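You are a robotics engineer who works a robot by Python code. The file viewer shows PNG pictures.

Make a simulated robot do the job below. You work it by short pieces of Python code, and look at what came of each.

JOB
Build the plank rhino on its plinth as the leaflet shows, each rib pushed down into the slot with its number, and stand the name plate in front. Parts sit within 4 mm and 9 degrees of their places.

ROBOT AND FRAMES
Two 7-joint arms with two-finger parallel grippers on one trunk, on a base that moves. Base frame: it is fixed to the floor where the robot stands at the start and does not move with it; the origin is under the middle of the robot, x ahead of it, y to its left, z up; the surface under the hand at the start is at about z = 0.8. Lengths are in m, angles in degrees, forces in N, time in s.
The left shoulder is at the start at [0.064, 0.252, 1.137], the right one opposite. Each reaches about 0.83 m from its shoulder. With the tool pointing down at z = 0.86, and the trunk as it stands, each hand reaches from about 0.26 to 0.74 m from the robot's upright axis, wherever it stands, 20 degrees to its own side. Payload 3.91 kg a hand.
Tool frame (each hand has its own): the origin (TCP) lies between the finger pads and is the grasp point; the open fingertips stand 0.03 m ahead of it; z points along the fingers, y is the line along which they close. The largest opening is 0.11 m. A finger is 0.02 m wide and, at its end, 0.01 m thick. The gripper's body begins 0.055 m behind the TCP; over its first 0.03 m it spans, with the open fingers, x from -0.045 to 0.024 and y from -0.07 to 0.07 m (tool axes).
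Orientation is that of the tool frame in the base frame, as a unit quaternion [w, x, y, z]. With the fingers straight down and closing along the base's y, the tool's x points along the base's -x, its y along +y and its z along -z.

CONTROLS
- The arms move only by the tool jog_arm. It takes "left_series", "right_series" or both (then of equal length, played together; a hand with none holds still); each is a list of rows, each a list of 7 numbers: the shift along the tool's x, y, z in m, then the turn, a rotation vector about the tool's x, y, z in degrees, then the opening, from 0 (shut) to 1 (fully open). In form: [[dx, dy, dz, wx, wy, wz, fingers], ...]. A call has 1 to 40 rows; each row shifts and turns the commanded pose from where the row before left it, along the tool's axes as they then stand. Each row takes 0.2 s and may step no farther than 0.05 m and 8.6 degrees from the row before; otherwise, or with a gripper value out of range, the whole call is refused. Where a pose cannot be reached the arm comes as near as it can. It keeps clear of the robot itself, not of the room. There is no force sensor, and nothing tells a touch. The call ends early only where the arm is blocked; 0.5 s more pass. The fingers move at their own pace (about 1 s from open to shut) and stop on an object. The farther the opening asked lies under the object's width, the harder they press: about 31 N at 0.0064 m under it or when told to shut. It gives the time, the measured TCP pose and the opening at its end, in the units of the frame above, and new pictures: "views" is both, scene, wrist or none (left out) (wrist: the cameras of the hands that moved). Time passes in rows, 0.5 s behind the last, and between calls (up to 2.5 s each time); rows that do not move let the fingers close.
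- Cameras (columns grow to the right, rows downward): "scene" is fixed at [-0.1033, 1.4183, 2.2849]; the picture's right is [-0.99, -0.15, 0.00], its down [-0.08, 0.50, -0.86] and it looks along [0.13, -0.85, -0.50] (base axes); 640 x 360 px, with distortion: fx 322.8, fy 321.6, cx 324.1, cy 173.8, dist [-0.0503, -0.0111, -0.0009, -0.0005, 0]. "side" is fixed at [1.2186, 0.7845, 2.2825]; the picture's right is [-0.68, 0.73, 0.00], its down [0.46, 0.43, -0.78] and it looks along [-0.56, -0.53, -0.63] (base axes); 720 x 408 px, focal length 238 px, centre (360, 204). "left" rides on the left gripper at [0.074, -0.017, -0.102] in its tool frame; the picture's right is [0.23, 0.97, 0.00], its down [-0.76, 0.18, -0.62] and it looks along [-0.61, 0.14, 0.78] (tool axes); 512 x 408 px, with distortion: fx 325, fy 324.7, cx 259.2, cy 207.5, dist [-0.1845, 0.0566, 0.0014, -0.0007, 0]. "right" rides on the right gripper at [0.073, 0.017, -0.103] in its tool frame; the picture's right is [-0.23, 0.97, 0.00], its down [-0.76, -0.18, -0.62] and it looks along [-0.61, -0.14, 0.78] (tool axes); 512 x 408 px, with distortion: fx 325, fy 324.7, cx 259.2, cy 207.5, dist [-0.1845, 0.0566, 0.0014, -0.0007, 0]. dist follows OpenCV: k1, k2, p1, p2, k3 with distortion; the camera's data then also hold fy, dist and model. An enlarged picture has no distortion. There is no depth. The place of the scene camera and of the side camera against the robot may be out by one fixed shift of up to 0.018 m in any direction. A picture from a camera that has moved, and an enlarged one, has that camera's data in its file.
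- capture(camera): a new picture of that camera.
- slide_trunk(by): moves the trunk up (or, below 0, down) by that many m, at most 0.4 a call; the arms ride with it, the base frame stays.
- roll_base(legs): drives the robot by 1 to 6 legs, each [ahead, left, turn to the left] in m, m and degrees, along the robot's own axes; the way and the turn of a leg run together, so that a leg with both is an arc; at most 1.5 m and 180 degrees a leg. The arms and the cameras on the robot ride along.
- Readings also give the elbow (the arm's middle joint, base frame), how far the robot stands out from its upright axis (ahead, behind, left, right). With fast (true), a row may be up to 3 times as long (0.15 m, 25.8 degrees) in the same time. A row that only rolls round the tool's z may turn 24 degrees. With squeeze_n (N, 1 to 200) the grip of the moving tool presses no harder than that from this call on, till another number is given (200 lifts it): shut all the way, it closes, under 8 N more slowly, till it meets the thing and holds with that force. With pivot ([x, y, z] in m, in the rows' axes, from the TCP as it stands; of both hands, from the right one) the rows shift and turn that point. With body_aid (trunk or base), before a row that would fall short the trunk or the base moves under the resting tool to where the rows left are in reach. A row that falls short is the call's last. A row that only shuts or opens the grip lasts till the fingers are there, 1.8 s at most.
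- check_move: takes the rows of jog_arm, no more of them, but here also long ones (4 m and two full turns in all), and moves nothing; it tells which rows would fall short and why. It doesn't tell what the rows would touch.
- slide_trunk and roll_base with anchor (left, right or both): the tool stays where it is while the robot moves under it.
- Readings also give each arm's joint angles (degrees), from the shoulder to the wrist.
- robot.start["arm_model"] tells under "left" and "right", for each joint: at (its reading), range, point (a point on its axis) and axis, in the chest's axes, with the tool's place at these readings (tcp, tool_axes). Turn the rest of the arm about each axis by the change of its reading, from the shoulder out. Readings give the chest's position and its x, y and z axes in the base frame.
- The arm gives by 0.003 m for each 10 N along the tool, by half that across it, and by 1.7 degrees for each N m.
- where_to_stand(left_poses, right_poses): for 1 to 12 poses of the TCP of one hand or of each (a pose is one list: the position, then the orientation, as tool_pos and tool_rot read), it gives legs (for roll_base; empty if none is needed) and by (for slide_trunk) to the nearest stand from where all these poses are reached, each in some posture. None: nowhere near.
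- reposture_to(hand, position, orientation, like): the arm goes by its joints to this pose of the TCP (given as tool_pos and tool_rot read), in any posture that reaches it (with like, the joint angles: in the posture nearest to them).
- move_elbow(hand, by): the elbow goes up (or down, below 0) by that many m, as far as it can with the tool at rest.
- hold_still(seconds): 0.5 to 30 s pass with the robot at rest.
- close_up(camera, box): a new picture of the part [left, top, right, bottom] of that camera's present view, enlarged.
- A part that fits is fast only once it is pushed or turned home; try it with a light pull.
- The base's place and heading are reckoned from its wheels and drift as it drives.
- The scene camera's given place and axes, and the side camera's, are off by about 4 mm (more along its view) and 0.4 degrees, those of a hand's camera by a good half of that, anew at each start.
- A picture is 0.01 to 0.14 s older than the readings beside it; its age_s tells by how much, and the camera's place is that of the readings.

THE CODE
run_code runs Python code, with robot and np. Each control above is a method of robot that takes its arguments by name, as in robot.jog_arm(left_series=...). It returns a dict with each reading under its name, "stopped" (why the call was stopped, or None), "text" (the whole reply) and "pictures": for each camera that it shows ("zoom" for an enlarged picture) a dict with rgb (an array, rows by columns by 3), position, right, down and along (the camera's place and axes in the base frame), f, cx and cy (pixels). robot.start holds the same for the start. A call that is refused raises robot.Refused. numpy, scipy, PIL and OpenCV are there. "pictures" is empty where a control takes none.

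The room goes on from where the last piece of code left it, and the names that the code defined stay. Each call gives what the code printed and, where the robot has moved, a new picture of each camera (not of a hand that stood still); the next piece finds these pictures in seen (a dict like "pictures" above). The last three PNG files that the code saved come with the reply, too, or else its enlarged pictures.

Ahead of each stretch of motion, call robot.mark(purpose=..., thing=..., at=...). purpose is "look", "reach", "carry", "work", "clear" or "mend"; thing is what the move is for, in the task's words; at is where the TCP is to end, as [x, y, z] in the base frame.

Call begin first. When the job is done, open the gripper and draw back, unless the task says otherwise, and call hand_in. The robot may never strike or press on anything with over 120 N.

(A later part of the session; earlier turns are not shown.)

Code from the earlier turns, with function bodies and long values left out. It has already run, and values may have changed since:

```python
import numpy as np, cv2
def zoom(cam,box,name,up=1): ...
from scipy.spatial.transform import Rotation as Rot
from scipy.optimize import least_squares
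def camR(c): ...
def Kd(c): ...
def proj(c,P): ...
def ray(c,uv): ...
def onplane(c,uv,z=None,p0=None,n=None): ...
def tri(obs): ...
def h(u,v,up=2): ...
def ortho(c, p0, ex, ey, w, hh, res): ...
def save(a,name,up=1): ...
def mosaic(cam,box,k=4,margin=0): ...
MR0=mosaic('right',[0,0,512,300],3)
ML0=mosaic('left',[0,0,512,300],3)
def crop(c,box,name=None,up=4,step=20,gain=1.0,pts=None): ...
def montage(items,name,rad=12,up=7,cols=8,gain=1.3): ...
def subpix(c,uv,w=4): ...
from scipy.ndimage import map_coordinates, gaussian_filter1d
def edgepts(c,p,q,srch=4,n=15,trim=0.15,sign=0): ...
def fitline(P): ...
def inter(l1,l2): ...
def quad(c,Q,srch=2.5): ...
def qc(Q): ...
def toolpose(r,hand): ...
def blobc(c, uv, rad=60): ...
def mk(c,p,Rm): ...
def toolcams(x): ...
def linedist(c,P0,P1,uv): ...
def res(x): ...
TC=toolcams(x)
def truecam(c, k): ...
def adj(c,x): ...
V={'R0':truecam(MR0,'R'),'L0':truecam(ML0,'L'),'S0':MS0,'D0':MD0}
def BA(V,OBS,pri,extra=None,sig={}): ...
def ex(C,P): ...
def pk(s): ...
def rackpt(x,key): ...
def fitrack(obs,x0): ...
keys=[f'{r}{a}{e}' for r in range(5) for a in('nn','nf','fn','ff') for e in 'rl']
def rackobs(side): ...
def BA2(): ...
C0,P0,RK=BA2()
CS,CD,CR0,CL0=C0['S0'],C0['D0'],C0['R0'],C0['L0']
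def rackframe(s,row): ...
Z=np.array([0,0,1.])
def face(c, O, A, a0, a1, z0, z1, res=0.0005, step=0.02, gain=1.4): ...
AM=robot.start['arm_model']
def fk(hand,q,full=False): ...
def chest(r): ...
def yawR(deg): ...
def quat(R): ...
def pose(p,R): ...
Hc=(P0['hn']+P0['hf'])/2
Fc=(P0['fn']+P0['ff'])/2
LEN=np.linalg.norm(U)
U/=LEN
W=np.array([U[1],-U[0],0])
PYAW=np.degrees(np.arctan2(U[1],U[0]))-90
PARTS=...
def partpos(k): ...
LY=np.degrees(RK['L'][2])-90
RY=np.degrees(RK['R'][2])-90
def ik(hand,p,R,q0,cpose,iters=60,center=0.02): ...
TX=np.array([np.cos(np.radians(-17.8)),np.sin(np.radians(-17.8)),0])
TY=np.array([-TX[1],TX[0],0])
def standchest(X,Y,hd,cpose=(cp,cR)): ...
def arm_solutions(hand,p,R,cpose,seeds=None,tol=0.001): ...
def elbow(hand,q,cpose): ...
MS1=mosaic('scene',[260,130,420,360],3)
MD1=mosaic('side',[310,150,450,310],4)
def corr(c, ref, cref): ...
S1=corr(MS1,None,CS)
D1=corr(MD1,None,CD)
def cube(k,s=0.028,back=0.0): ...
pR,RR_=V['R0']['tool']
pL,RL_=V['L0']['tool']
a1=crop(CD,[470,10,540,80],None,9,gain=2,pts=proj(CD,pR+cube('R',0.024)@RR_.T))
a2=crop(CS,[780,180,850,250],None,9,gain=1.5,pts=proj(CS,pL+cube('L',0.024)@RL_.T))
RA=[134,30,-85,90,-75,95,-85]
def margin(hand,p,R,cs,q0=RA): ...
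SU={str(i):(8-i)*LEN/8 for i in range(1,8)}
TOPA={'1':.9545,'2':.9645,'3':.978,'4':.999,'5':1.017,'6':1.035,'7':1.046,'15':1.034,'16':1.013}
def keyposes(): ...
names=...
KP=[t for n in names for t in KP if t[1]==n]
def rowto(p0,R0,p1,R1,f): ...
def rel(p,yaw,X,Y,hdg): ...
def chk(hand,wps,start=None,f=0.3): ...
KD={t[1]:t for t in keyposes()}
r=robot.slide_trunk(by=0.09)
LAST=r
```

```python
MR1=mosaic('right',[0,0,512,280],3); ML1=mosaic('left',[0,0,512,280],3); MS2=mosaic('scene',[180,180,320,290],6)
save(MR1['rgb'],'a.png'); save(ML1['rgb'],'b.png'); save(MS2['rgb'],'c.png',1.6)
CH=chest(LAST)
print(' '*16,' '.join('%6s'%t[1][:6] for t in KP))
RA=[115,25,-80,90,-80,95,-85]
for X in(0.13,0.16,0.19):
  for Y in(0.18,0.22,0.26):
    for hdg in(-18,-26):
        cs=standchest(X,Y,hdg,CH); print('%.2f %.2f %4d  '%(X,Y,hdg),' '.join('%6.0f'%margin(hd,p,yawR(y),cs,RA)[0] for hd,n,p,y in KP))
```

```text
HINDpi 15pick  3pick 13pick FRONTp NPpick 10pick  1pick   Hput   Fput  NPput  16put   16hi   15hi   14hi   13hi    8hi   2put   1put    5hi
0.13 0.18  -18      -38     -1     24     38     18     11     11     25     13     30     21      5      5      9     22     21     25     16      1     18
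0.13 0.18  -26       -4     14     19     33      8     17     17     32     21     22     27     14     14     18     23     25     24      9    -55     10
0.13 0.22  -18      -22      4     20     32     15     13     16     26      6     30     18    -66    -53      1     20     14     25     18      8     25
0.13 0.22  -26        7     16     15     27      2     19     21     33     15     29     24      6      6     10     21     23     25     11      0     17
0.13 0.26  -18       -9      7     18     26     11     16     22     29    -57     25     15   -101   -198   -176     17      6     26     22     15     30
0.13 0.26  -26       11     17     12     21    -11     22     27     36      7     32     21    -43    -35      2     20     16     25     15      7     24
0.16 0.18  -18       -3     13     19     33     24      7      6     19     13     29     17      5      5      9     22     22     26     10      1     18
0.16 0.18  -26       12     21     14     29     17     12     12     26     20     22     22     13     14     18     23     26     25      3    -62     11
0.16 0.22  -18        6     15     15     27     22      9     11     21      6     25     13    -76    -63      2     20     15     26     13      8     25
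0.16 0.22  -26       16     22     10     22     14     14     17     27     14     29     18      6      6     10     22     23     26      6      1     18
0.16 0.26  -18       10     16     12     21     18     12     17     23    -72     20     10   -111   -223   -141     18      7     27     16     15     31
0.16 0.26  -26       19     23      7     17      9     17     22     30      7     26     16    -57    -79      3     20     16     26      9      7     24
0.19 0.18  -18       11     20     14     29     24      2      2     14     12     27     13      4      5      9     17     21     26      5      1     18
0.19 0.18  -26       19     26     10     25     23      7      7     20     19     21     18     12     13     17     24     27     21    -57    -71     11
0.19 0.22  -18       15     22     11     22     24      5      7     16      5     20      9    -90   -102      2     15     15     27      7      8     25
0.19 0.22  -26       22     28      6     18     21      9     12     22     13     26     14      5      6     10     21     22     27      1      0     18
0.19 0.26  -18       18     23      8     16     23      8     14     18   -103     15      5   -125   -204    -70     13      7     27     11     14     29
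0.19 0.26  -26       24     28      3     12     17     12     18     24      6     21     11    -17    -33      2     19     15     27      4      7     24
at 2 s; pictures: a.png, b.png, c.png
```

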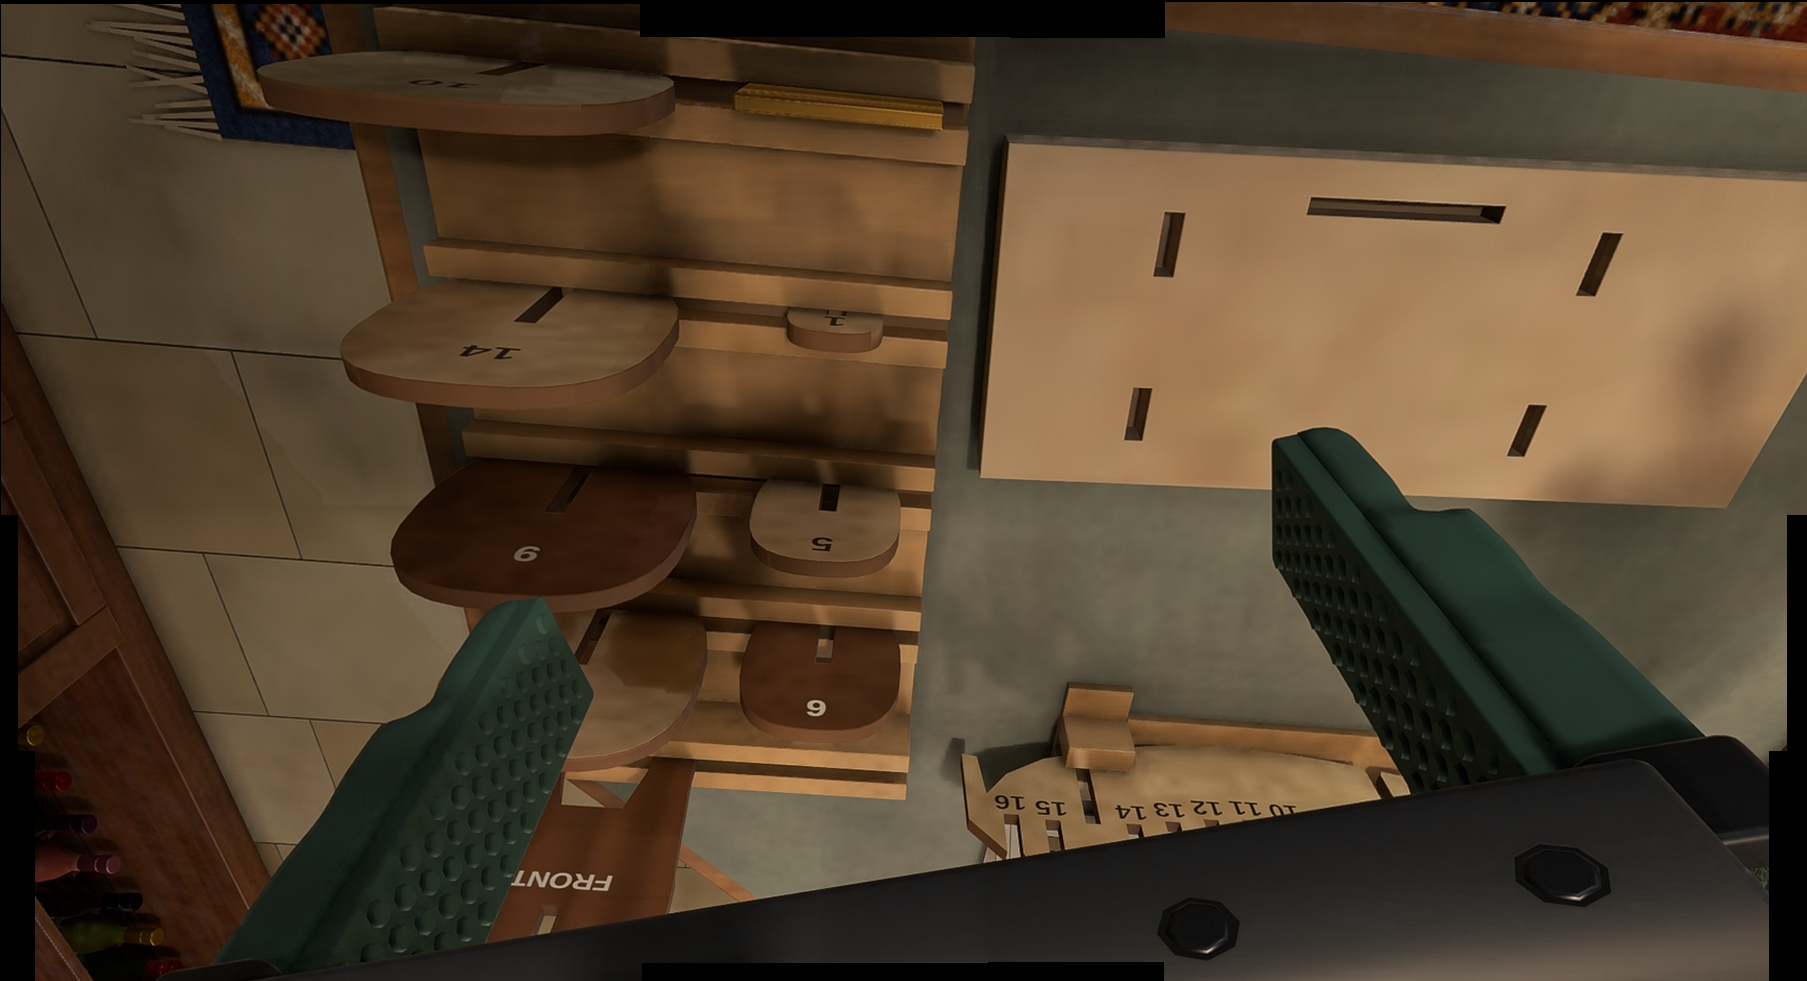

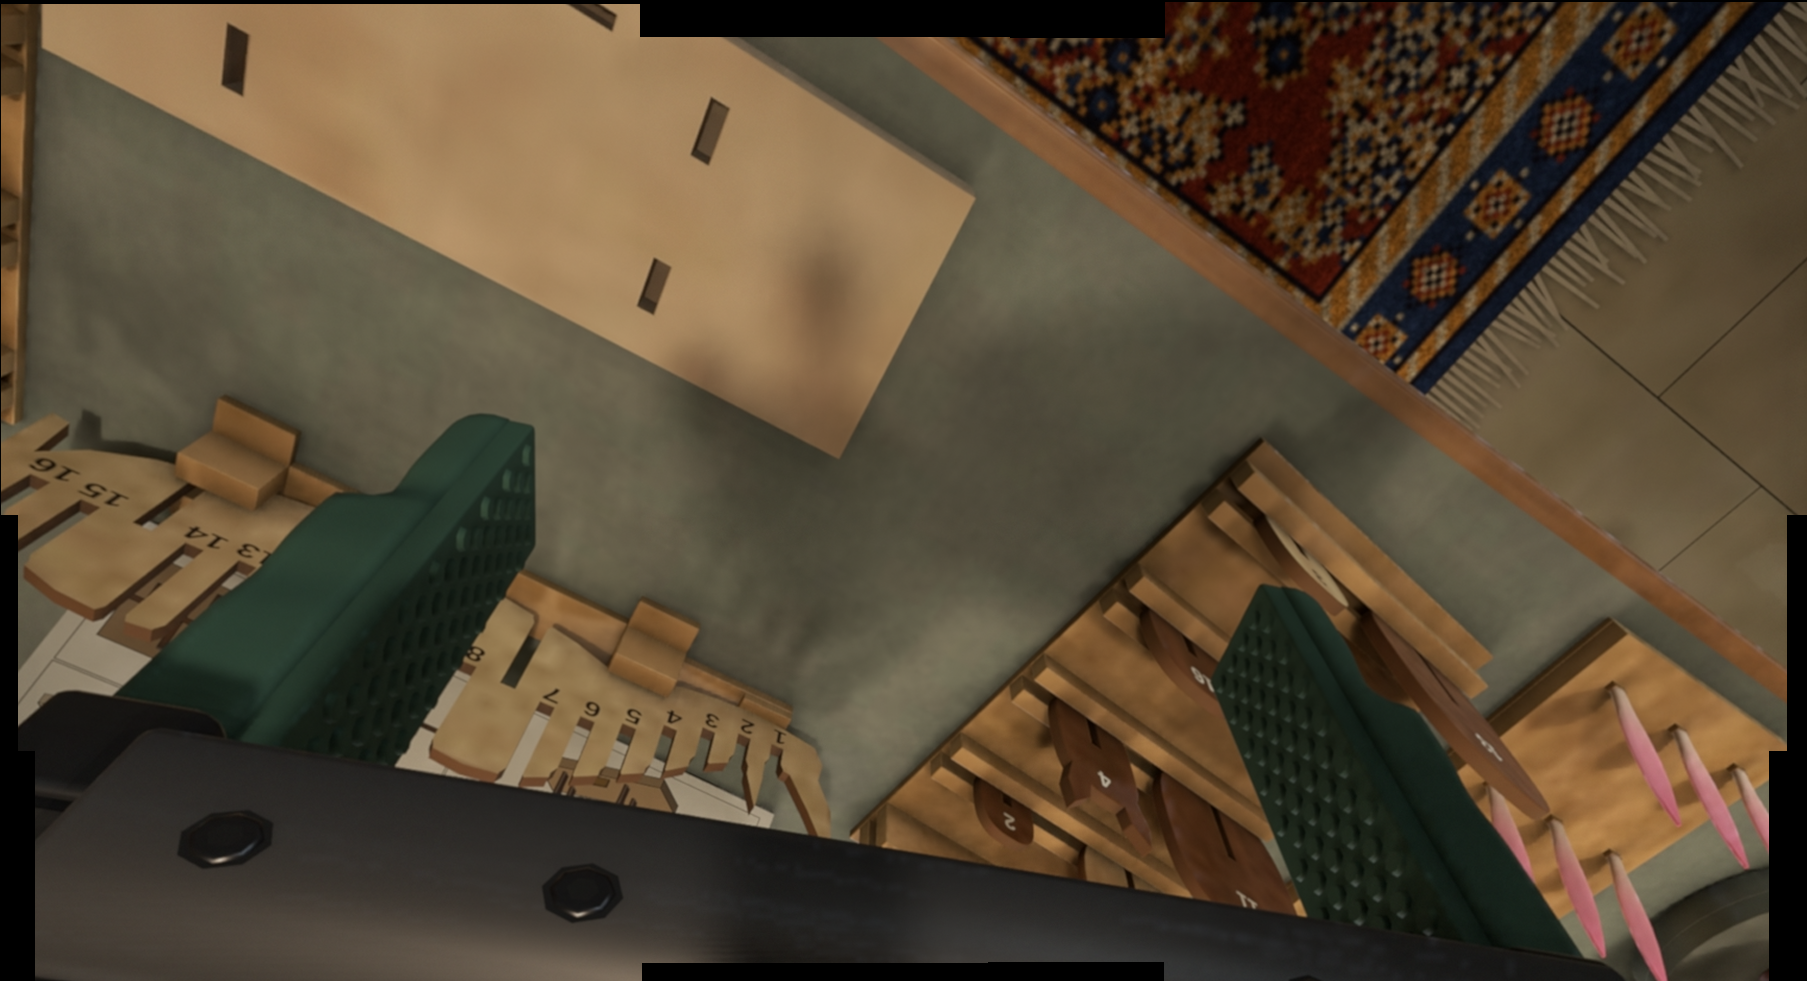

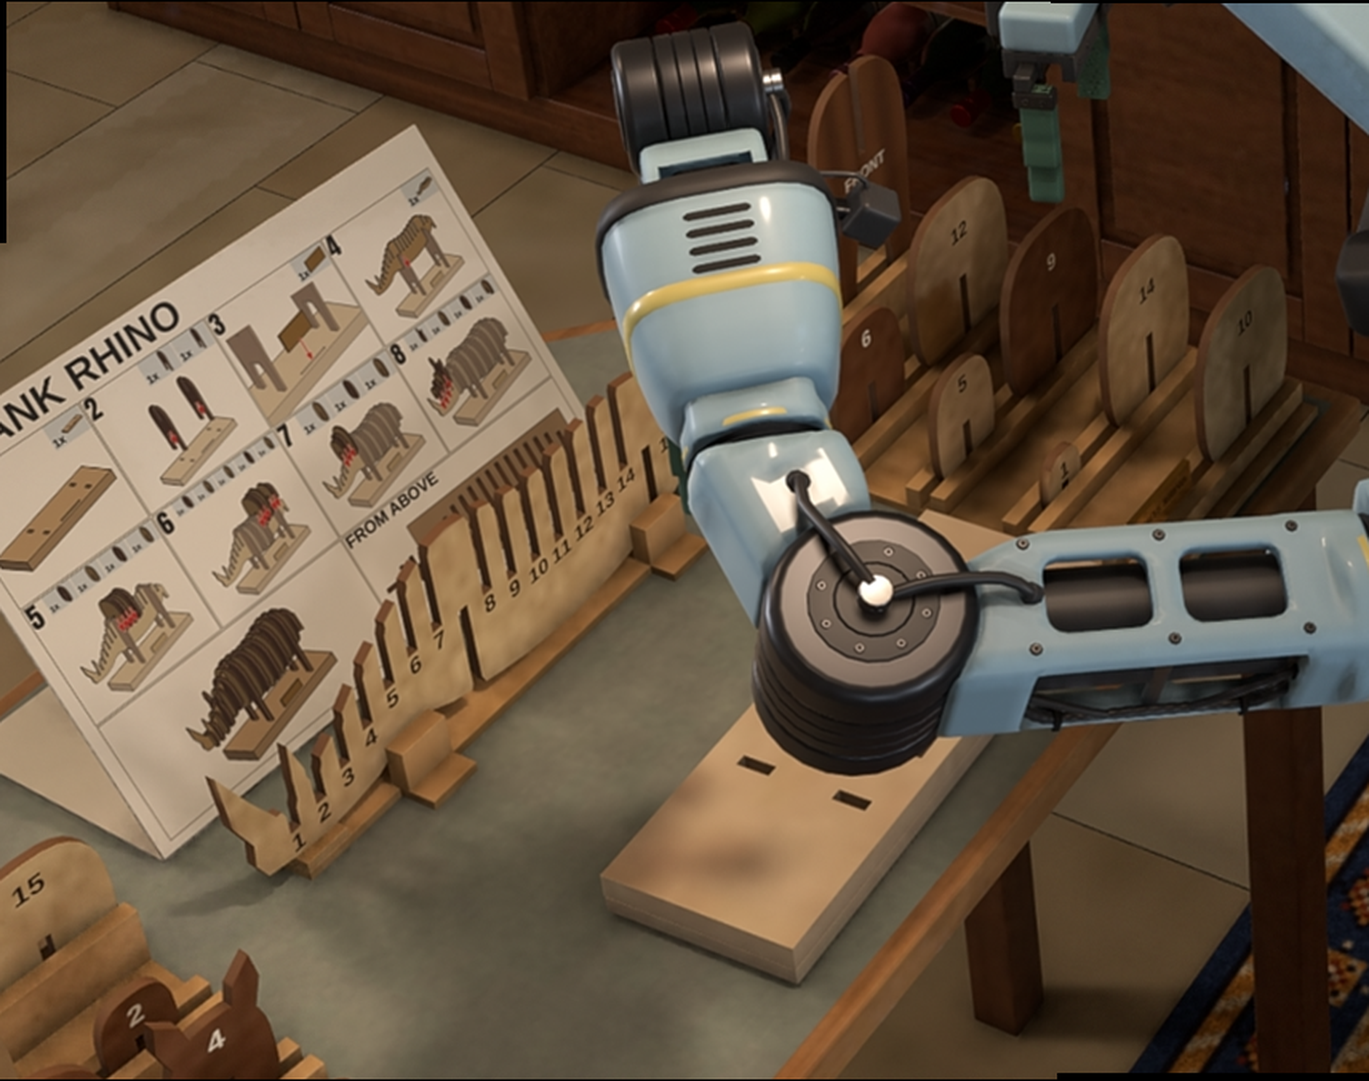

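```python
def slotQ(k):
    if k=='np':
        c0=(Hc+Fc)/2-W*0.0522; hu,hv=0.0405,0.0033
    else: c0=P0[k]; hu,hv=0.00425,0.0124
    return np.array([c0-W*hv-U*hu,c0-W*hv+U*hu,c0+W*hv+U*hu,c0+W*hv-U*hu])
def seeslots(c,keys,srch=4):
    out={}
    for k in keys:
        Q=quad(c,proj(c,slotQ(k)),srch); Q=quad(c,Q,2); out[k]=Q
        P=onplane(c,Q,z=Hc[2]); d=P.mean(0)-slotQ(k).mean(0)
        print(k,'du %.2f dv %.2f'%(1e3*d@U,1e3*d@W),[round(float(1000*np.linalg.norm(P[i]-P[i-1])),2) for i in range(4)])
    return out
R1=truecam(MR1,'R'); L1=truecam(ML1,'L')
print('R0 raw'); _=seeslots(V['R0'],['hn','hf','fn','ff','np'])
print('R1'); QR1=seeslots(R1,['hn','hf','fn','ff','np'])
print('L0 raw'); _=seeslots(V['L0'],['hf','fn','ff'])
print('L1'); QL1=seeslots(L1,['hf','fn','ff'])
def chk2(lw,rw,r=None,f=0.3):
    r=r or LAST; out={}
    n=max(len(lw),len(rw))
    for hd,w in(('left',lw),('right',rw)):
        if not w: continue
        w=list(w)+[w[-1]]*(n-len(w)); p,R=toolpose(r,hd); rows=[]
        for p1,R1_ in w: rows.append(rowto(p,R,p1,R1_,f)); p,R=p1,R1_
        out[hd+'_series']=rows
    return robot.check_move(**out)['text'].replace('\n',' | ')
park=(np.array([0.35,-0.5,1.1]),yawR(-30))
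for st in((0.16,0.20,-23),(0.14,0.2,-25),(0.16,0.18,-26)):
    print(st)
    for n in('8hi','13hi','15hi','16hi','16put','Hput','2put','3pick','HINDpick'):
        hd,_,p,y=KD[n]; pr,Rr=rel(p,y,*st)
        print('  ',n,pr.round(3),chk2([toolpose(LAST,'left'),(pr,Rr)],[park])[:200])
```

```text
R0 raw
hn du -1.04 dv 0.20 [24.7, 8.66, 24.82, 8.6]
hf du -0.93 dv 0.35 [24.64, 8.6, 24.77, 8.58]
code9:23: RuntimeWarning: Mean of empty slice.
  m=P.mean(0); d=np.linalg.svd(P-m)[2][0]; e=(P-m)@np.array([-d[1],d[0]])
numpy/_core/_methods.py:144: RuntimeWarning: invalid value encountered in scalar divide
  ret = ret.dtype.type(ret / rcount)
Traceback (most recent call last):
  File "code27", line 15, in <module>
    print('R0 raw'); _=seeslots(V['R0'],['hn','hf','fn','ff','np'])
                       ~~~~~~~~^^^^^^^^^^^^^^^^^^^^^^^^^^^^^^^^^^^^
  File "code27", line 10, in seeslots
    Q=quad(c,proj(c,slotQ(k)),srch); Q=quad(c,Q,2); out[k]=Q
  File "code9", line 32, in quad
    L=[fitline(edgepts(c,Q[i],Q[(i+1)%4],srch,trim=0.22)) for i in range(4)]
       ~~~~~~~^^^^^^^^^^^^^^^^^^^^^^^^^^^^^^^^^^^^^^^^^^^
  File "code9", line 23, in fitline
    m=P.mean(0); d=np.linalg.svd(P-m)[2][0]; e=(P-m)@np.array([-d[1],d[0]])
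                   ~~~~~~~~~~~~~^^^^^
numpy.linalg.LinAlgError: 1-dimensional array given. Array must be at least two-dimensional
at 2 s; pictures: none, as the robot has not moved
```

```python
def darkquad(c,Q,rad=14,srch=2.5):
    g=cv2.cvtColor(c['rgb'],cv2.COLOR_RGB2GRAY).astype(np.float32)
    Q=np.array(Q,float); cen=Q.mean(0); I=[];O=[]
    for i in range(4):
        p,q=Q[i],Q[(i+1)%4]; d=(q-p)/np.linalg.norm(q-p); n=np.array([-d[1],d[0]]); n*=np.sign(n@(cen-p))
        for t in np.linspace(0.15,0.85,10): I.append(p+(q-p)*t+1.5*n); O.append(p+(q-p)*t-1.5*n)
    I=np.array(I);O=np.array(O); best=None
    sh=np.array([(a,b) for a in np.arange(-rad,rad+.1,1) for b in np.arange(-rad,rad+.1,1)])
    f=lambda X:map_coordinates(g,[(X[None,:,1]+sh[:,1:2]),(X[None,:,0]+sh[:,0:1])],order=1,mode='nearest')
    sc=(np.log(f(O)+10)-np.log(f(I)+10)).mean(1); Q=Q+sh[np.argmax(sc)]
    for it in range(2):
        L=[]
        for i in range(4):
            p,q=Q[i],Q[(i+1)%4]; d=q-p; n=np.array([-d[1],d[0]]); sg=np.sign(n@(p-Q.mean(0)))
            e=edgepts(c,p,q,srch,trim=0.22,sign=sg)
            L.append(fitline(e) if len(e)>3 else (p,d/np.linalg.norm(d)))
        Q=np.array([inter(L[i-1],L[i]) for i in range(4)])
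    return Q
def seeslots(c,keys,rad=14):
    out={}
    for k in keys:
        Q=darkquad(c,proj(c,slotQ(k)),rad); out[k]=Q
        P=onplane(c,Q,z=Hc[2]); d=P.mean(0)-slotQ(k).mean(0)
        print(k,'du %.2f dv %.2f'%(1e3*d@U,1e3*d@W),[round(float(1000*np.linalg.norm(P[i]-P[i-1])),2) for i in range(4)])
    return out
print('R0 raw'); _=seeslots(V['R0'],['hn','hf','fn','ff','np'])
print('R0 adj'); _=seeslots(CR0,['hn','hf','fn','ff','np'])
print('R1'); QR1=seeslots(R1,['hn','hf','fn','ff','np'])
print('L0 raw'); _=seeslots(V['L0'],['hf','fn','ff'])
print('L1'); QL1=seeslots(L1,['hf','fn','ff'])
def chk2(lw,rw,r=None,f=0.3):
    r=r or LAST; out={}
    n=max(len(lw),len(rw))
    for hd,w in(('left',lw),('right',rw)):
        if not w: continue
        w=list(w)+[w[-1]]*(n-len(w)); p,R=toolpose(r,hd); rows=[]
        for p1,R1_ in w: rows.append(rowto(p,R,p1,R1_,f)); p,R=p1,R1_
        out[hd+'_series']=rows
    return robot.check_move(**out)['text'].replace('\n',' | ')
park=(np.array([0.35,-0.5,1.1]),yawR(-30))
for st in((0.16,0.20,-23),(0.14,0.2,-25),(0.16,0.18,-26)):
    print(st)
    for n in('8hi','13hi','15hi','16hi','16put','Hput','2put','3pick','HINDpick'):
        hd,_,p,y=KD[n]; pr,Rr=rel(p,y,*st)
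        print('  ',n,pr.round(3),chk2([toolpose(LAST,'left'),(pr,Rr)],[park])[:200])
```

```text
R0 raw
hn du -1.04 dv 0.20 [24.7, 8.66, 24.82, 8.6]
hf du -0.93 dv 0.35 [24.64, 8.6, 24.77, 8.58]
fn du -1.76 dv -0.09 [24.62, 8.53, 24.69, 8.43]
ff du -1.66 dv -0.29 [24.58, 8.43, 24.76, 8.39]
np du 1.60 dv -0.78 [6.53, 80.89, 6.52, 80.8]
R0 adj
hn du 0.00 dv -0.07 [24.72, 8.68, 24.84, 8.62]
hf du 0.05 dv 0.13 [24.65, 8.62, 24.79, 8.6]
fn du -0.03 dv -0.08 [24.68, 8.58, 24.75, 8.47]
ff du -0.01 dv -0.09 [24.64, 8.47, 24.82, 8.44]
np du 2.95 dv -0.93 [6.54, 81.2, 6.53, 81.11]
R1
hn du -1.30 dv 1.24 [24.71, 8.67, 24.74, 8.57]
hf du -1.04 dv 1.44 [24.77, 8.62, 24.73, 8.59]
fn du -1.98 dv 0.73 [24.78, 8.43, 24.47, 8.46]
ff du -1.69 dv 0.61 [24.75, 8.43, 24.68, 8.43]
np du 1.31 dv 0.11 [6.56, 80.83, 6.45, 80.84]
L0 raw
hf du 0.05 dv -0.50 [24.55, 8.41, 24.49, 8.52]
fn du 0.04 dv -0.29 [24.6, 8.6, 24.64, 8.51]
ff du -0.08 dv -0.26 [24.45, 8.58, 24.57, 8.36]
L1
hf du -0.11 dv 1.42 [24.61, 8.16, 24.35, 8.3]
fn du 0.02 dv 1.81 [24.54, 8.52, 24.61, 8.51]
ff du -0.20 dv 1.91 [24.68, 8.44, 24.45, 8.41]
(0.16, 0.2, -23)
   8hi [0.32  0.029 1.206] every row is in reach
   13hi [ 0.335 -0.086  1.206] every row is in reach
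   15hi [ 0.344 -0.154  1.166] every row is in reach
   16hi [ 0.347 -0.177  1.11 ] every row is in reach
   16put [ 0.347 -0.177  1.023] every row is in reach
   Hput [ 0.324 -0.134  1.053] every row is in reach
   2put [0.299 0.189 0.974] every row is in reach
   3pick [0.249 0.429 0.892] every row is in reach
   HINDpick [0.582 0.52  1.071] every row is in reach
(0.14, 0.2, -25)
   8hi [0.339 0.042 1.206] every row is in reach
   13hi [ 0.358 -0.071  1.206] every row is in reach
   15hi [ 0.369 -0.14   1.166] every row is in reach
   16hi [ 0.373 -0.162  1.11 ] every row is in reach
   16put [ 0.373 -0.162  1.023] every row is in reach
   Hput [ 0.348 -0.12   1.053] every row is in reach
   2put [0.312 0.201 0.974] every row is in reach
   3pick [0.254 0.44  0.892] every row is in reach
   HINDpick [0.584 0.542 1.071] every row is in reach
(0.16, 0.18, -26)
   8hi [0.315 0.065 1.206] every row is in reach
   13hi [ 0.336 -0.048  1.206] every row is in reach
   15hi [ 0.349 -0.116  1.166] every row is in reach
   16hi [ 0.353 -0.139  1.11 ] every row is in reach
   16put [ 0.353 -0.139  1.023] every row is in reach
   Hput [ 0.328 -0.097  1.053] every row is in reach
   2put [0.286 0.224 0.974] every row is in reach
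   3pick [0.224 0.461 0.892] every row is in reach
   HINDpick [0.551 0.569 1.071] every row is in reach
at 2 s; pictures: scene, side
```

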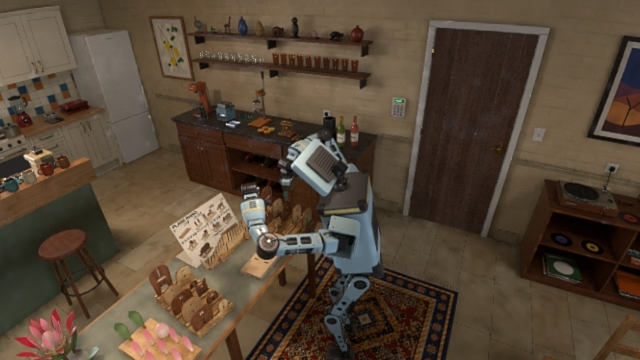

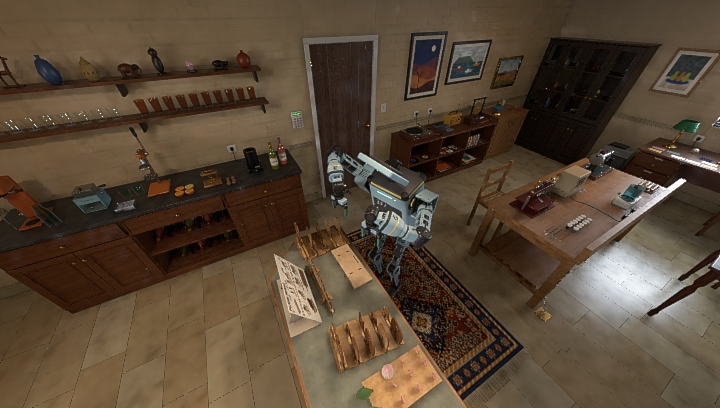

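```python
legs=onplane(CS,[(1075,718),(897,642)],z=0); print(legs,legs@TX,legs@TY)
NPS=(Hc+Fc)/2+U*0.00295-W*0.0531
goal=TX*0.155+TY*0.20; th=np.radians(-23.5)
Vm=np.array([[np.sin(th)/th,-(1-np.cos(th))/th],[(1-np.cos(th))/th,np.sin(th)/th]])
al=np.linalg.solve(Vm,goal[:2]); print(goal,al)
assert (legs@TY).max()<-0.1
r=robot.roll_base(legs=[[float(al[0]),float(al[1]),-23.5]]); LAST=r
print(r['text'])
```

```text
[[ 0.2947 -0.3567  0.    ]
 [ 0.5761 -0.447   0.    ]] [0.3896 0.6852] [-0.2496 -0.2495]
[0.2087 0.143  0.    ] [0.1765 0.1838]
t: 4.3
left_tool_pos: [0.7073, 0.1035, 1.2284]
left_tool_rot: [-0.001, 0.208, 0.978, 0.0]
left_grip_width: 0.1101
left_joint angles: [109.8, 31.2, -68.0, 91.6, -82.7, 115.1, -116.7]
left_elbow: [0.6631, 0.3798, 1.2858]
right_tool_pos: [0.4782, -0.1958, 1.185]
right_tool_rot: [0.0, 0.21, 0.978, 0.0]
right_grip_width: 0.11
right_joint angles: [-21.1, 143.7, 45.9, 116.5, -52.0, 70.7, -123.9]
right_elbow: [0.2137, -0.3334, 1.4579]
trunk travel left (down, up): [-0.49, 0.024]
robot x, y, heading: [0.21, 0.1437, -23.9]
stands out: [0.52, 0.28, 0.478, 0.509]
chest position: [0.2136, 0.1409, 1.243]
chest axes: [[0.8896, -0.398, -0.2241], [0.4083, 0.9128, -0.0003], [0.2047, -0.0912, 0.9746]]
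at 4 s; pictures: scene, right, left, side
```

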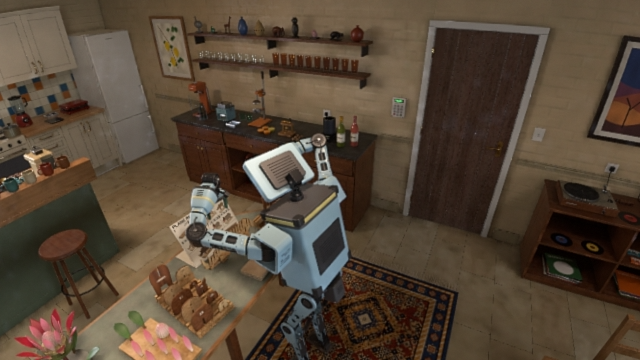

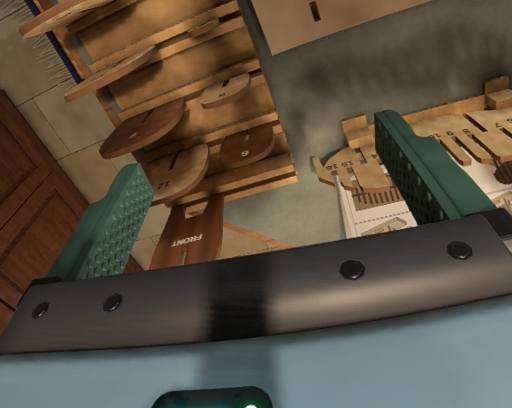

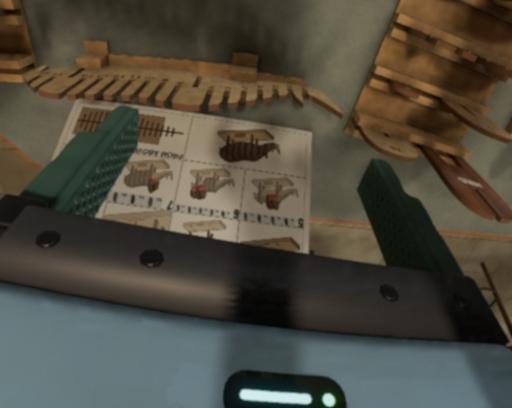

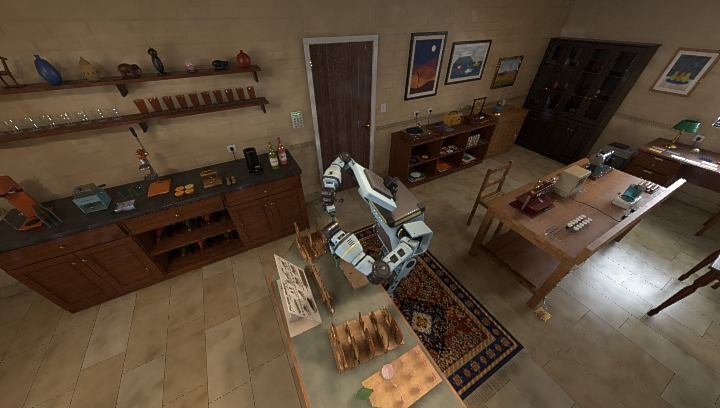

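```python
MR2=mosaic('right',[0,0,512,280],3); ML2=mosaic('left',[0,0,512,280],3)
R2=truecam(MR2,'R'); L2=truecam(ML2,'L')
print(R2['tool'][0],L2['tool'][0])
def rackedges(s):
    E=[]
    for r_ in range(5):
        for a in('nn','nf','fn','ff'): E.append((rackpt(RK[s],f'{r_}{a}r'),rackpt(RK[s],f'{r_}{a}l')))
    return E
allp=[rackpt(RK[s],k) for s in 'LR' for k in keys]+[P0[k] for k in P0]+[p for k in('hn','hf','fn','ff') for p in slotQ(k)]
crop(R2,[0,0,1800,960],'a.png',1,step=100,gain=1.4,pts=proj(R2,allp))
crop(L2,[0,0,1800,960],'b.png',1,step=100,gain=1.4,pts=proj(L2,allp))
```

```text
[ 0.4784 -0.1959  1.1855] [0.7065 0.1031 1.2283]
at 4 s; pictures: a.png, b.png
```

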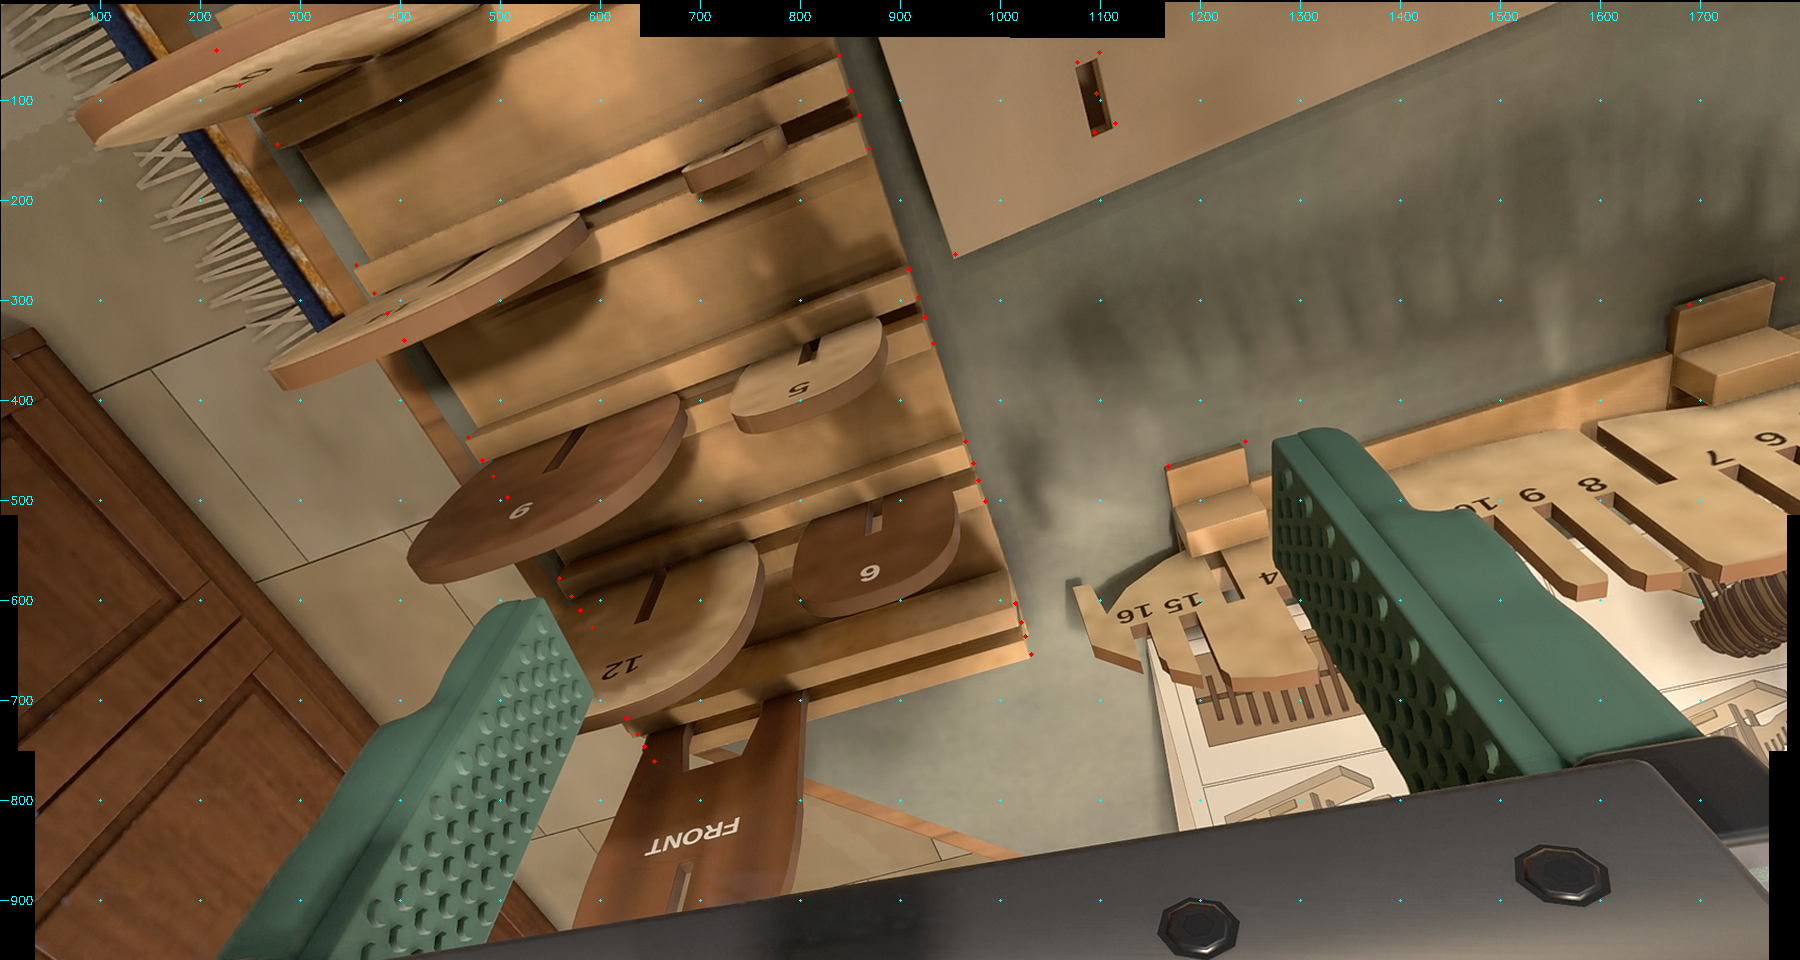

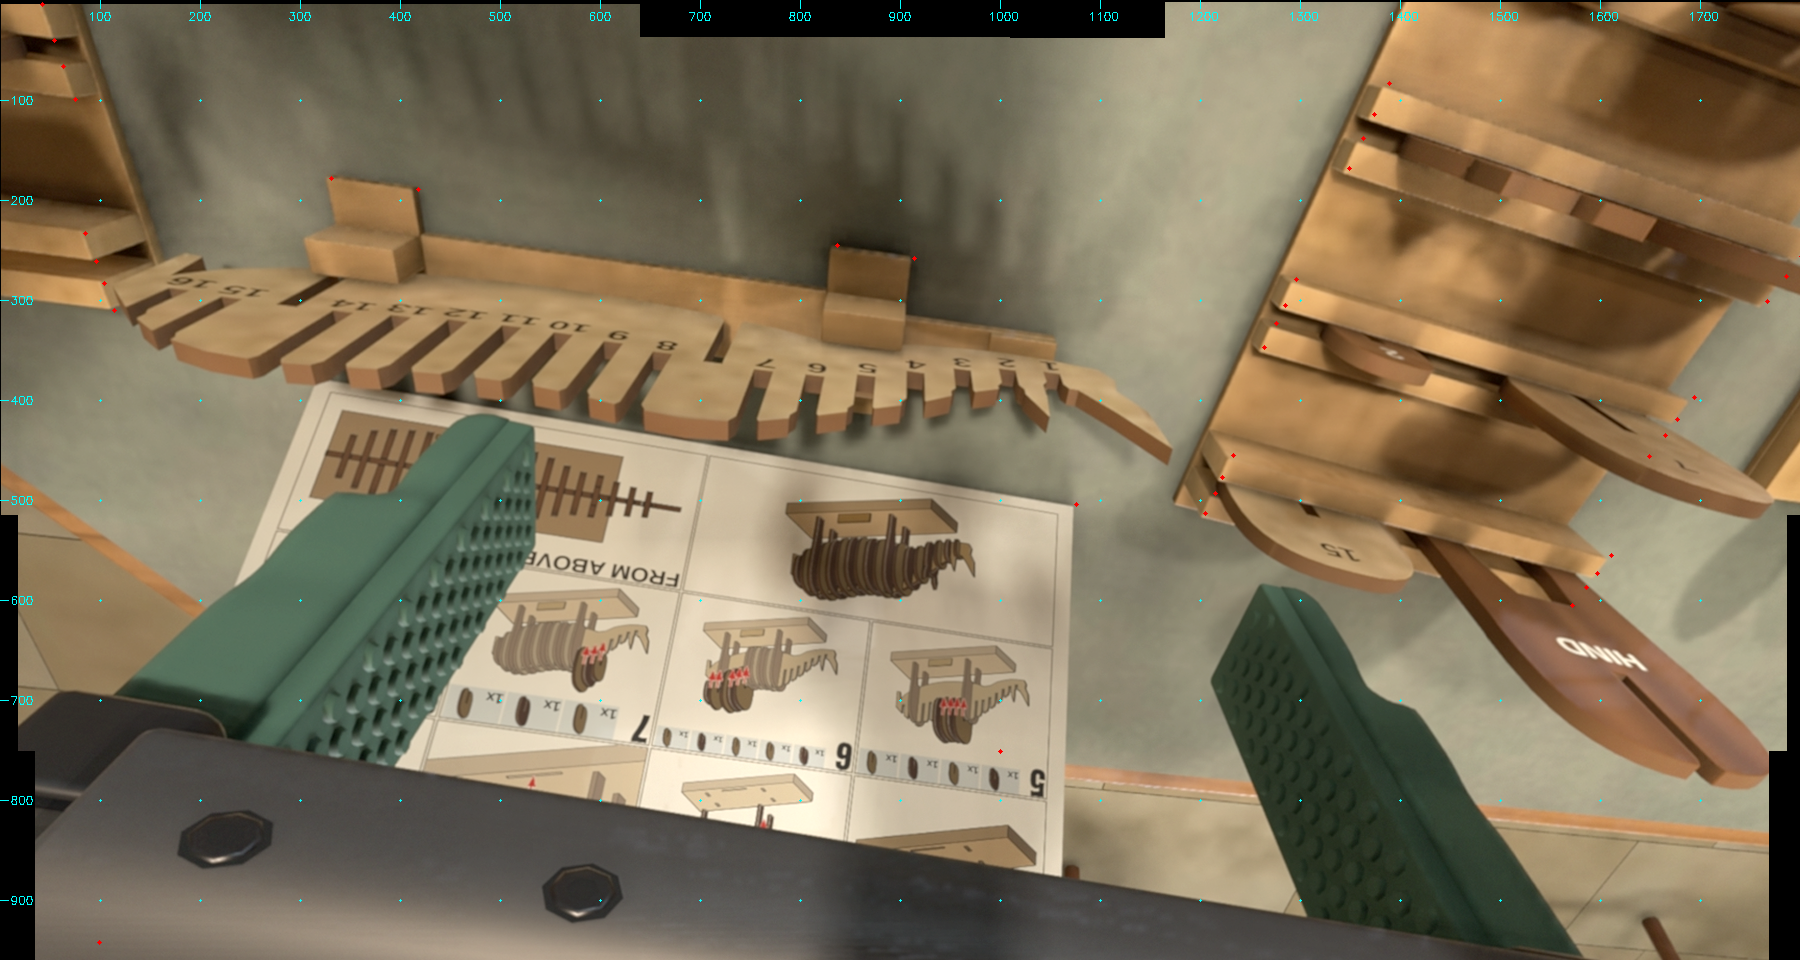

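```python
def seg(p,q,step=0.006,trim=0.12):
    p=np.array(p,float);q=np.array(q,float); L=np.linalg.norm(q-p); n=max(3,int(L/step)); tr=min(trim,0.004/L)
    t=np.linspace(tr,1-tr,n)[:,None]; return np.c_[p+(q-p)*t,np.tile((q-p)/L,(n,1))]
def poly(P,closed=True,**k):
    return np.vstack([seg(P[i],P[(i+1)%len(P)],**k) for i in range(len(P)-(0 if closed else 1))])
def slotQ(k):
    if k=='np': c0=NPS; hu,hv=0.04055,0.00327
    else: c0=P0[k]; hu,hv=0.00428,0.01236
    return np.array([c0-W*hv-U*hu,c0-W*hv+U*hu,c0+W*hv+U*hu,c0+W*hv-U*hu])
def plinthS(slots=('hn','hf','fn','ff','np')):
    return np.vstack([poly([P0[k] for k in('plA','plB','plC','plD')],step=0.008)]+[poly(slotQ(k),step=0.003,trim=0.25) for k in slots])
def rackS(s):
    out=[]
    for r_ in range(5):
        for a in 'nf':
            q=[rackpt(RK[s],f'{r_}{a}{e}') for e in('nr','nl','fl','fr')]
            out+=[seg(q[0],q[1],0.02),seg(q[2],q[3],0.02),seg(q[1],q[2],0.003,.25),seg(q[3],q[0],0.003,.25)]
    return np.vstack(out)
BOXES=[]  # extra occluders
def plateocc(k):
    s,row,a,zt=PARTS[k]; O,A,B=rackframe(s,row); hw={'HIND':.056,'FRONT':.056,'NP':.041,'1':.02,'2':.025,'3':.03,'4':.036,'5':.037,'6':.046,'16':.038,'15':.049,'7':.052}.get(k,.061)
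    return (O+A*a/1000+Z*(zt+0.806)/2,np.c_[A,B,Z],np.array([hw,0.005,(zt-0.806)/2+0.001+(0.025 if k=='4' else 0)]))
INRACK=set(PARTS)
def hitbox(o,P,box,eps=0.003):
    c0,Rb,hs=box; a=(o-c0)@Rb; d=(P-o)@Rb; L=np.linalg.norm(d,axis=1)
    with np.errstate(divide='ignore',invalid='ignore'):
        t1=(-hs-a)/d; t2=(hs-a)/d
    tn=np.nanmax(np.minimum(t1,t2),1); tf=np.nanmin(np.maximum(t1,t2),1)
    return (tn<tf)&(tf>0)&(tn<1-eps/L)
def handboxes(p,R,w):
    B=[(p+R@np.array([0,0,-0.072]),R,np.array([0.0245,0.06,0.018]))]
    for s in(-1,1):
        B+=[(p+R@np.array([0,s*(w/2+0.005),0.015]),R,np.array([0.011,0.0062,0.0165])),(p+R@np.array([0,s*(w/2+0.008),-0.027]),R,np.array([0.011,0.0092,0.03]))]
    return B
def visible(c,P,boxes):
    uv=proj(c,P); H_,W_=c['rgb'].shape[:2]
    ok=(uv[:,0]>12)&(uv[:,0]<W_-12)&(uv[:,1]>12)&(uv[:,1]<H_-12)&((P-c['position'])@camR(c)[2]>0.02)
    if 'valid' not in c: c['valid']=cv2.erode((c['rgb'].max(2)>0).astype(np.uint8),np.ones((21,21),np.uint8))
    ii=np.where(ok)[0]; ok[ii]=c['valid'][uv[ii,1].astype(int),uv[ii,0].astype(int)]>0
    for b in boxes: ok&=~hitbox(c['position'],P,b)
    return ok
def findedges(c,S,srch,thr=1.2):
    uv=proj(c,S[:,:3]); t=proj(c,S[:,:3]+S[:,3:6]*1e-4)-uv; t/=np.linalg.norm(t,axis=1,keepdims=True); n=np.c_[-t[:,1],t[:,0]]
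    s=np.arange(-srch-3,srch+3.01,0.25)
    if 'f32' not in c: c['f32']=[np.sqrt(c['rgb'][...,k].astype(np.float32)+8)*16 for k in range(3)]
    prof=0
    for o in(-1.5,0,1.5):
        X=uv[:,None]+o*t[:,None]+s[None,:,None]*n[:,None]
        prof=prof+np.stack([map_coordinates(c['f32'][k],[X[...,1],X[...,0]],order=1,mode='nearest') for k in range(3)],-1)/3
    g=np.linalg.norm(gaussian_filter1d(prof,3.5,axis=1,order=1),axis=2)*4
    pk_=np.zeros_like(g,bool); pk_[:,1:-1]=(g[:,1:-1]>g[:,:-2])&(g[:,1:-1]>=g[:,2:]); pk_[:,np.abs(s)>srch]=False
    sc=np.where(pk_,np.sqrt(g)*np.exp(-0.5*(s/(0.9*srch))**2),0); i=np.clip(sc.argmax(1),1,len(s)-2); k=np.arange(len(S))
    di=0.5*(g[k,i-1]-g[k,i+1])/(g[k,i-1]-2*g[k,i]+g[k,i+1]-1e-9)
    ok=(sc[k,i]>0)&(g[k,i]>thr)
    return uv+(s[i]+0.25*np.clip(di,-1,1))[:,None]*n,n,ok
def track(model,x0,sig,sched=(8,4,2.5,2),thr=1.2,verbose=True):
    """model(x)-> list of (camera, samples, occluder boxes); x has a prior x0 +- sig"""
    x0=np.array(x0,float); x=x0.copy(); sig=np.array(sig,float)
    for sr in sched:
        D=[]
        for c_,S,bx in model(x):
            vis=visible(c_,S[:,:3],bx); idx=np.where(vis)[0]
            if len(idx)==0: D.append((idx,np.zeros((0,2)),np.zeros((0,2)))); continue
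            q,n,ok=findedges(c_,S[idx],sr,thr); D.append((idx[ok],q[ok],n[ok]))
        def f(z):
            xx=x0+z*sig
            r_=[((proj(c_,S[d[0],:3])-d[1])*d[2]).sum(1) for (c_,S,bx),d in zip(model(xx),D)]
            r_=np.concatenate(r_); fs=max(0.6,sr/4)
            return np.r_[np.sign(r_)*fs*np.sqrt(np.log1p((r_/fs)**2))/1.0,z]
        s_=least_squares(f,(x-x0)/sig,max_nfev=30); x=x0+s_.x*sig
    r_=s_.fun[:-len(x)]; cov=np.linalg.inv(s_.jac.T@s_.jac)
    if verbose: print('  edges',[len(d[0]) for d in D],'rms %.2f'%r_.std())
    return x,np.sqrt(np.diag(cov))*sig,D
def prep(c):
    c['valid']=cv2.erode((c['rgb'].max(2)>0).astype(np.uint8),np.ones((21,21),np.uint8)); c['f32']=[np.sqrt(c['rgb'][...,k].astype(np.float32)+8)*16 for k in range(3)]; return c
def camat(c,k,p,R):
    d=mk(c,p+R@TC[k]['position'],camR(TC[k])@R.T); d['tool']=(p,R); return d
def movepose(p,R,x): return p+x[:3],Rot.from_rotvec(x[3:6]).as_matrix()@R
def locate(c,k,p,R,S,w=0.11,boxes=(),sig=(0.002,0.3),sched=(8,4,2.5,2)):
    prep(c); occ=[plateocc(n) for n in INRACK]+list(boxes)
    def model(x):
        pp,RR=movepose(p,R,x); return [(camat(c,k,pp,RR),S,occ+handboxes(pp,RR,w))]
    x,sd,D=track(model,np.zeros(6),[sig[0]]*3+[np.radians(sig[1])]*3,sched)
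    print('  shift mm',(x[:3]*1e3).round(2),'turn deg',np.degrees(x[3:]).round(2),'sd',(sd[:3]*1e3).round(2),np.degrees(sd[3:]).round(2))
    cc=model(x)[0][0]; cc['found']=D[0][1]; return cc
WS=np.vstack([plinthS(),rackS('L'),rackS('R')])
VW={}
for n,M,k in(('R0',MR0,'R'),('L0',ML0,'L'),('R1',MR1,'R'),('L1',ML1,'L'),('R2',MR2,'R'),('L2',ML2,'L')):
    print(n); VW[n]=locate(M,k,*truecam(M,k)['tool'],WS)
crop(VW['R2'],[0,0,1800,960],'a.png',1,step=1000,gain=1.4,pts=VW['R2']['found'])
crop(VW['L2'],[0,0,1800,960],'b.png',1,step=1000,gain=1.4,pts=VW['L2']['found'])
```

```text
R0
  edges [339] rms 0.33
  shift mm [-0.43 -0.23 -0.51] turn deg [ 0.27 -0.08 -0.02] sd [0.26 0.17 0.13] [0.03 0.06 0.01]
L0
  edges [202] rms 0.34
  shift mm [ 0.4  -0.49  0.52] turn deg [0.08 0.11 0.12] sd [0.53 0.3  0.28] [0.05 0.1  0.02]
R1
  edges [403] rms 0.29
  shift mm [-0.17 -0.66 -0.54] turn deg [ 0.37  0.14 -0.08] sd [0.37 0.24 0.22] [0.03 0.06 0.01]
L1
  edges [248] rms 0.35
  shift mm [-0.37  0.07  0.14] turn deg [0.06 0.28 0.18] sd [0.56 0.43 0.28] [0.06 0.08 0.02]
R2
  edges [217] rms 0.40
  shift mm [-0.4   0.   -1.03] turn deg [0.27 0.04 0.08] sd [0.47 0.7  0.38] [0.11 0.07 0.03]
L2
  edges [135] rms 0.41
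  shift mm [3.16 2.05 1.25] turn deg [0.01 0.52 0.17] sd [0.85 0.5  0.18] [0.06 0.12 0.02]
at 4 s; pictures: a.png, b.png
```

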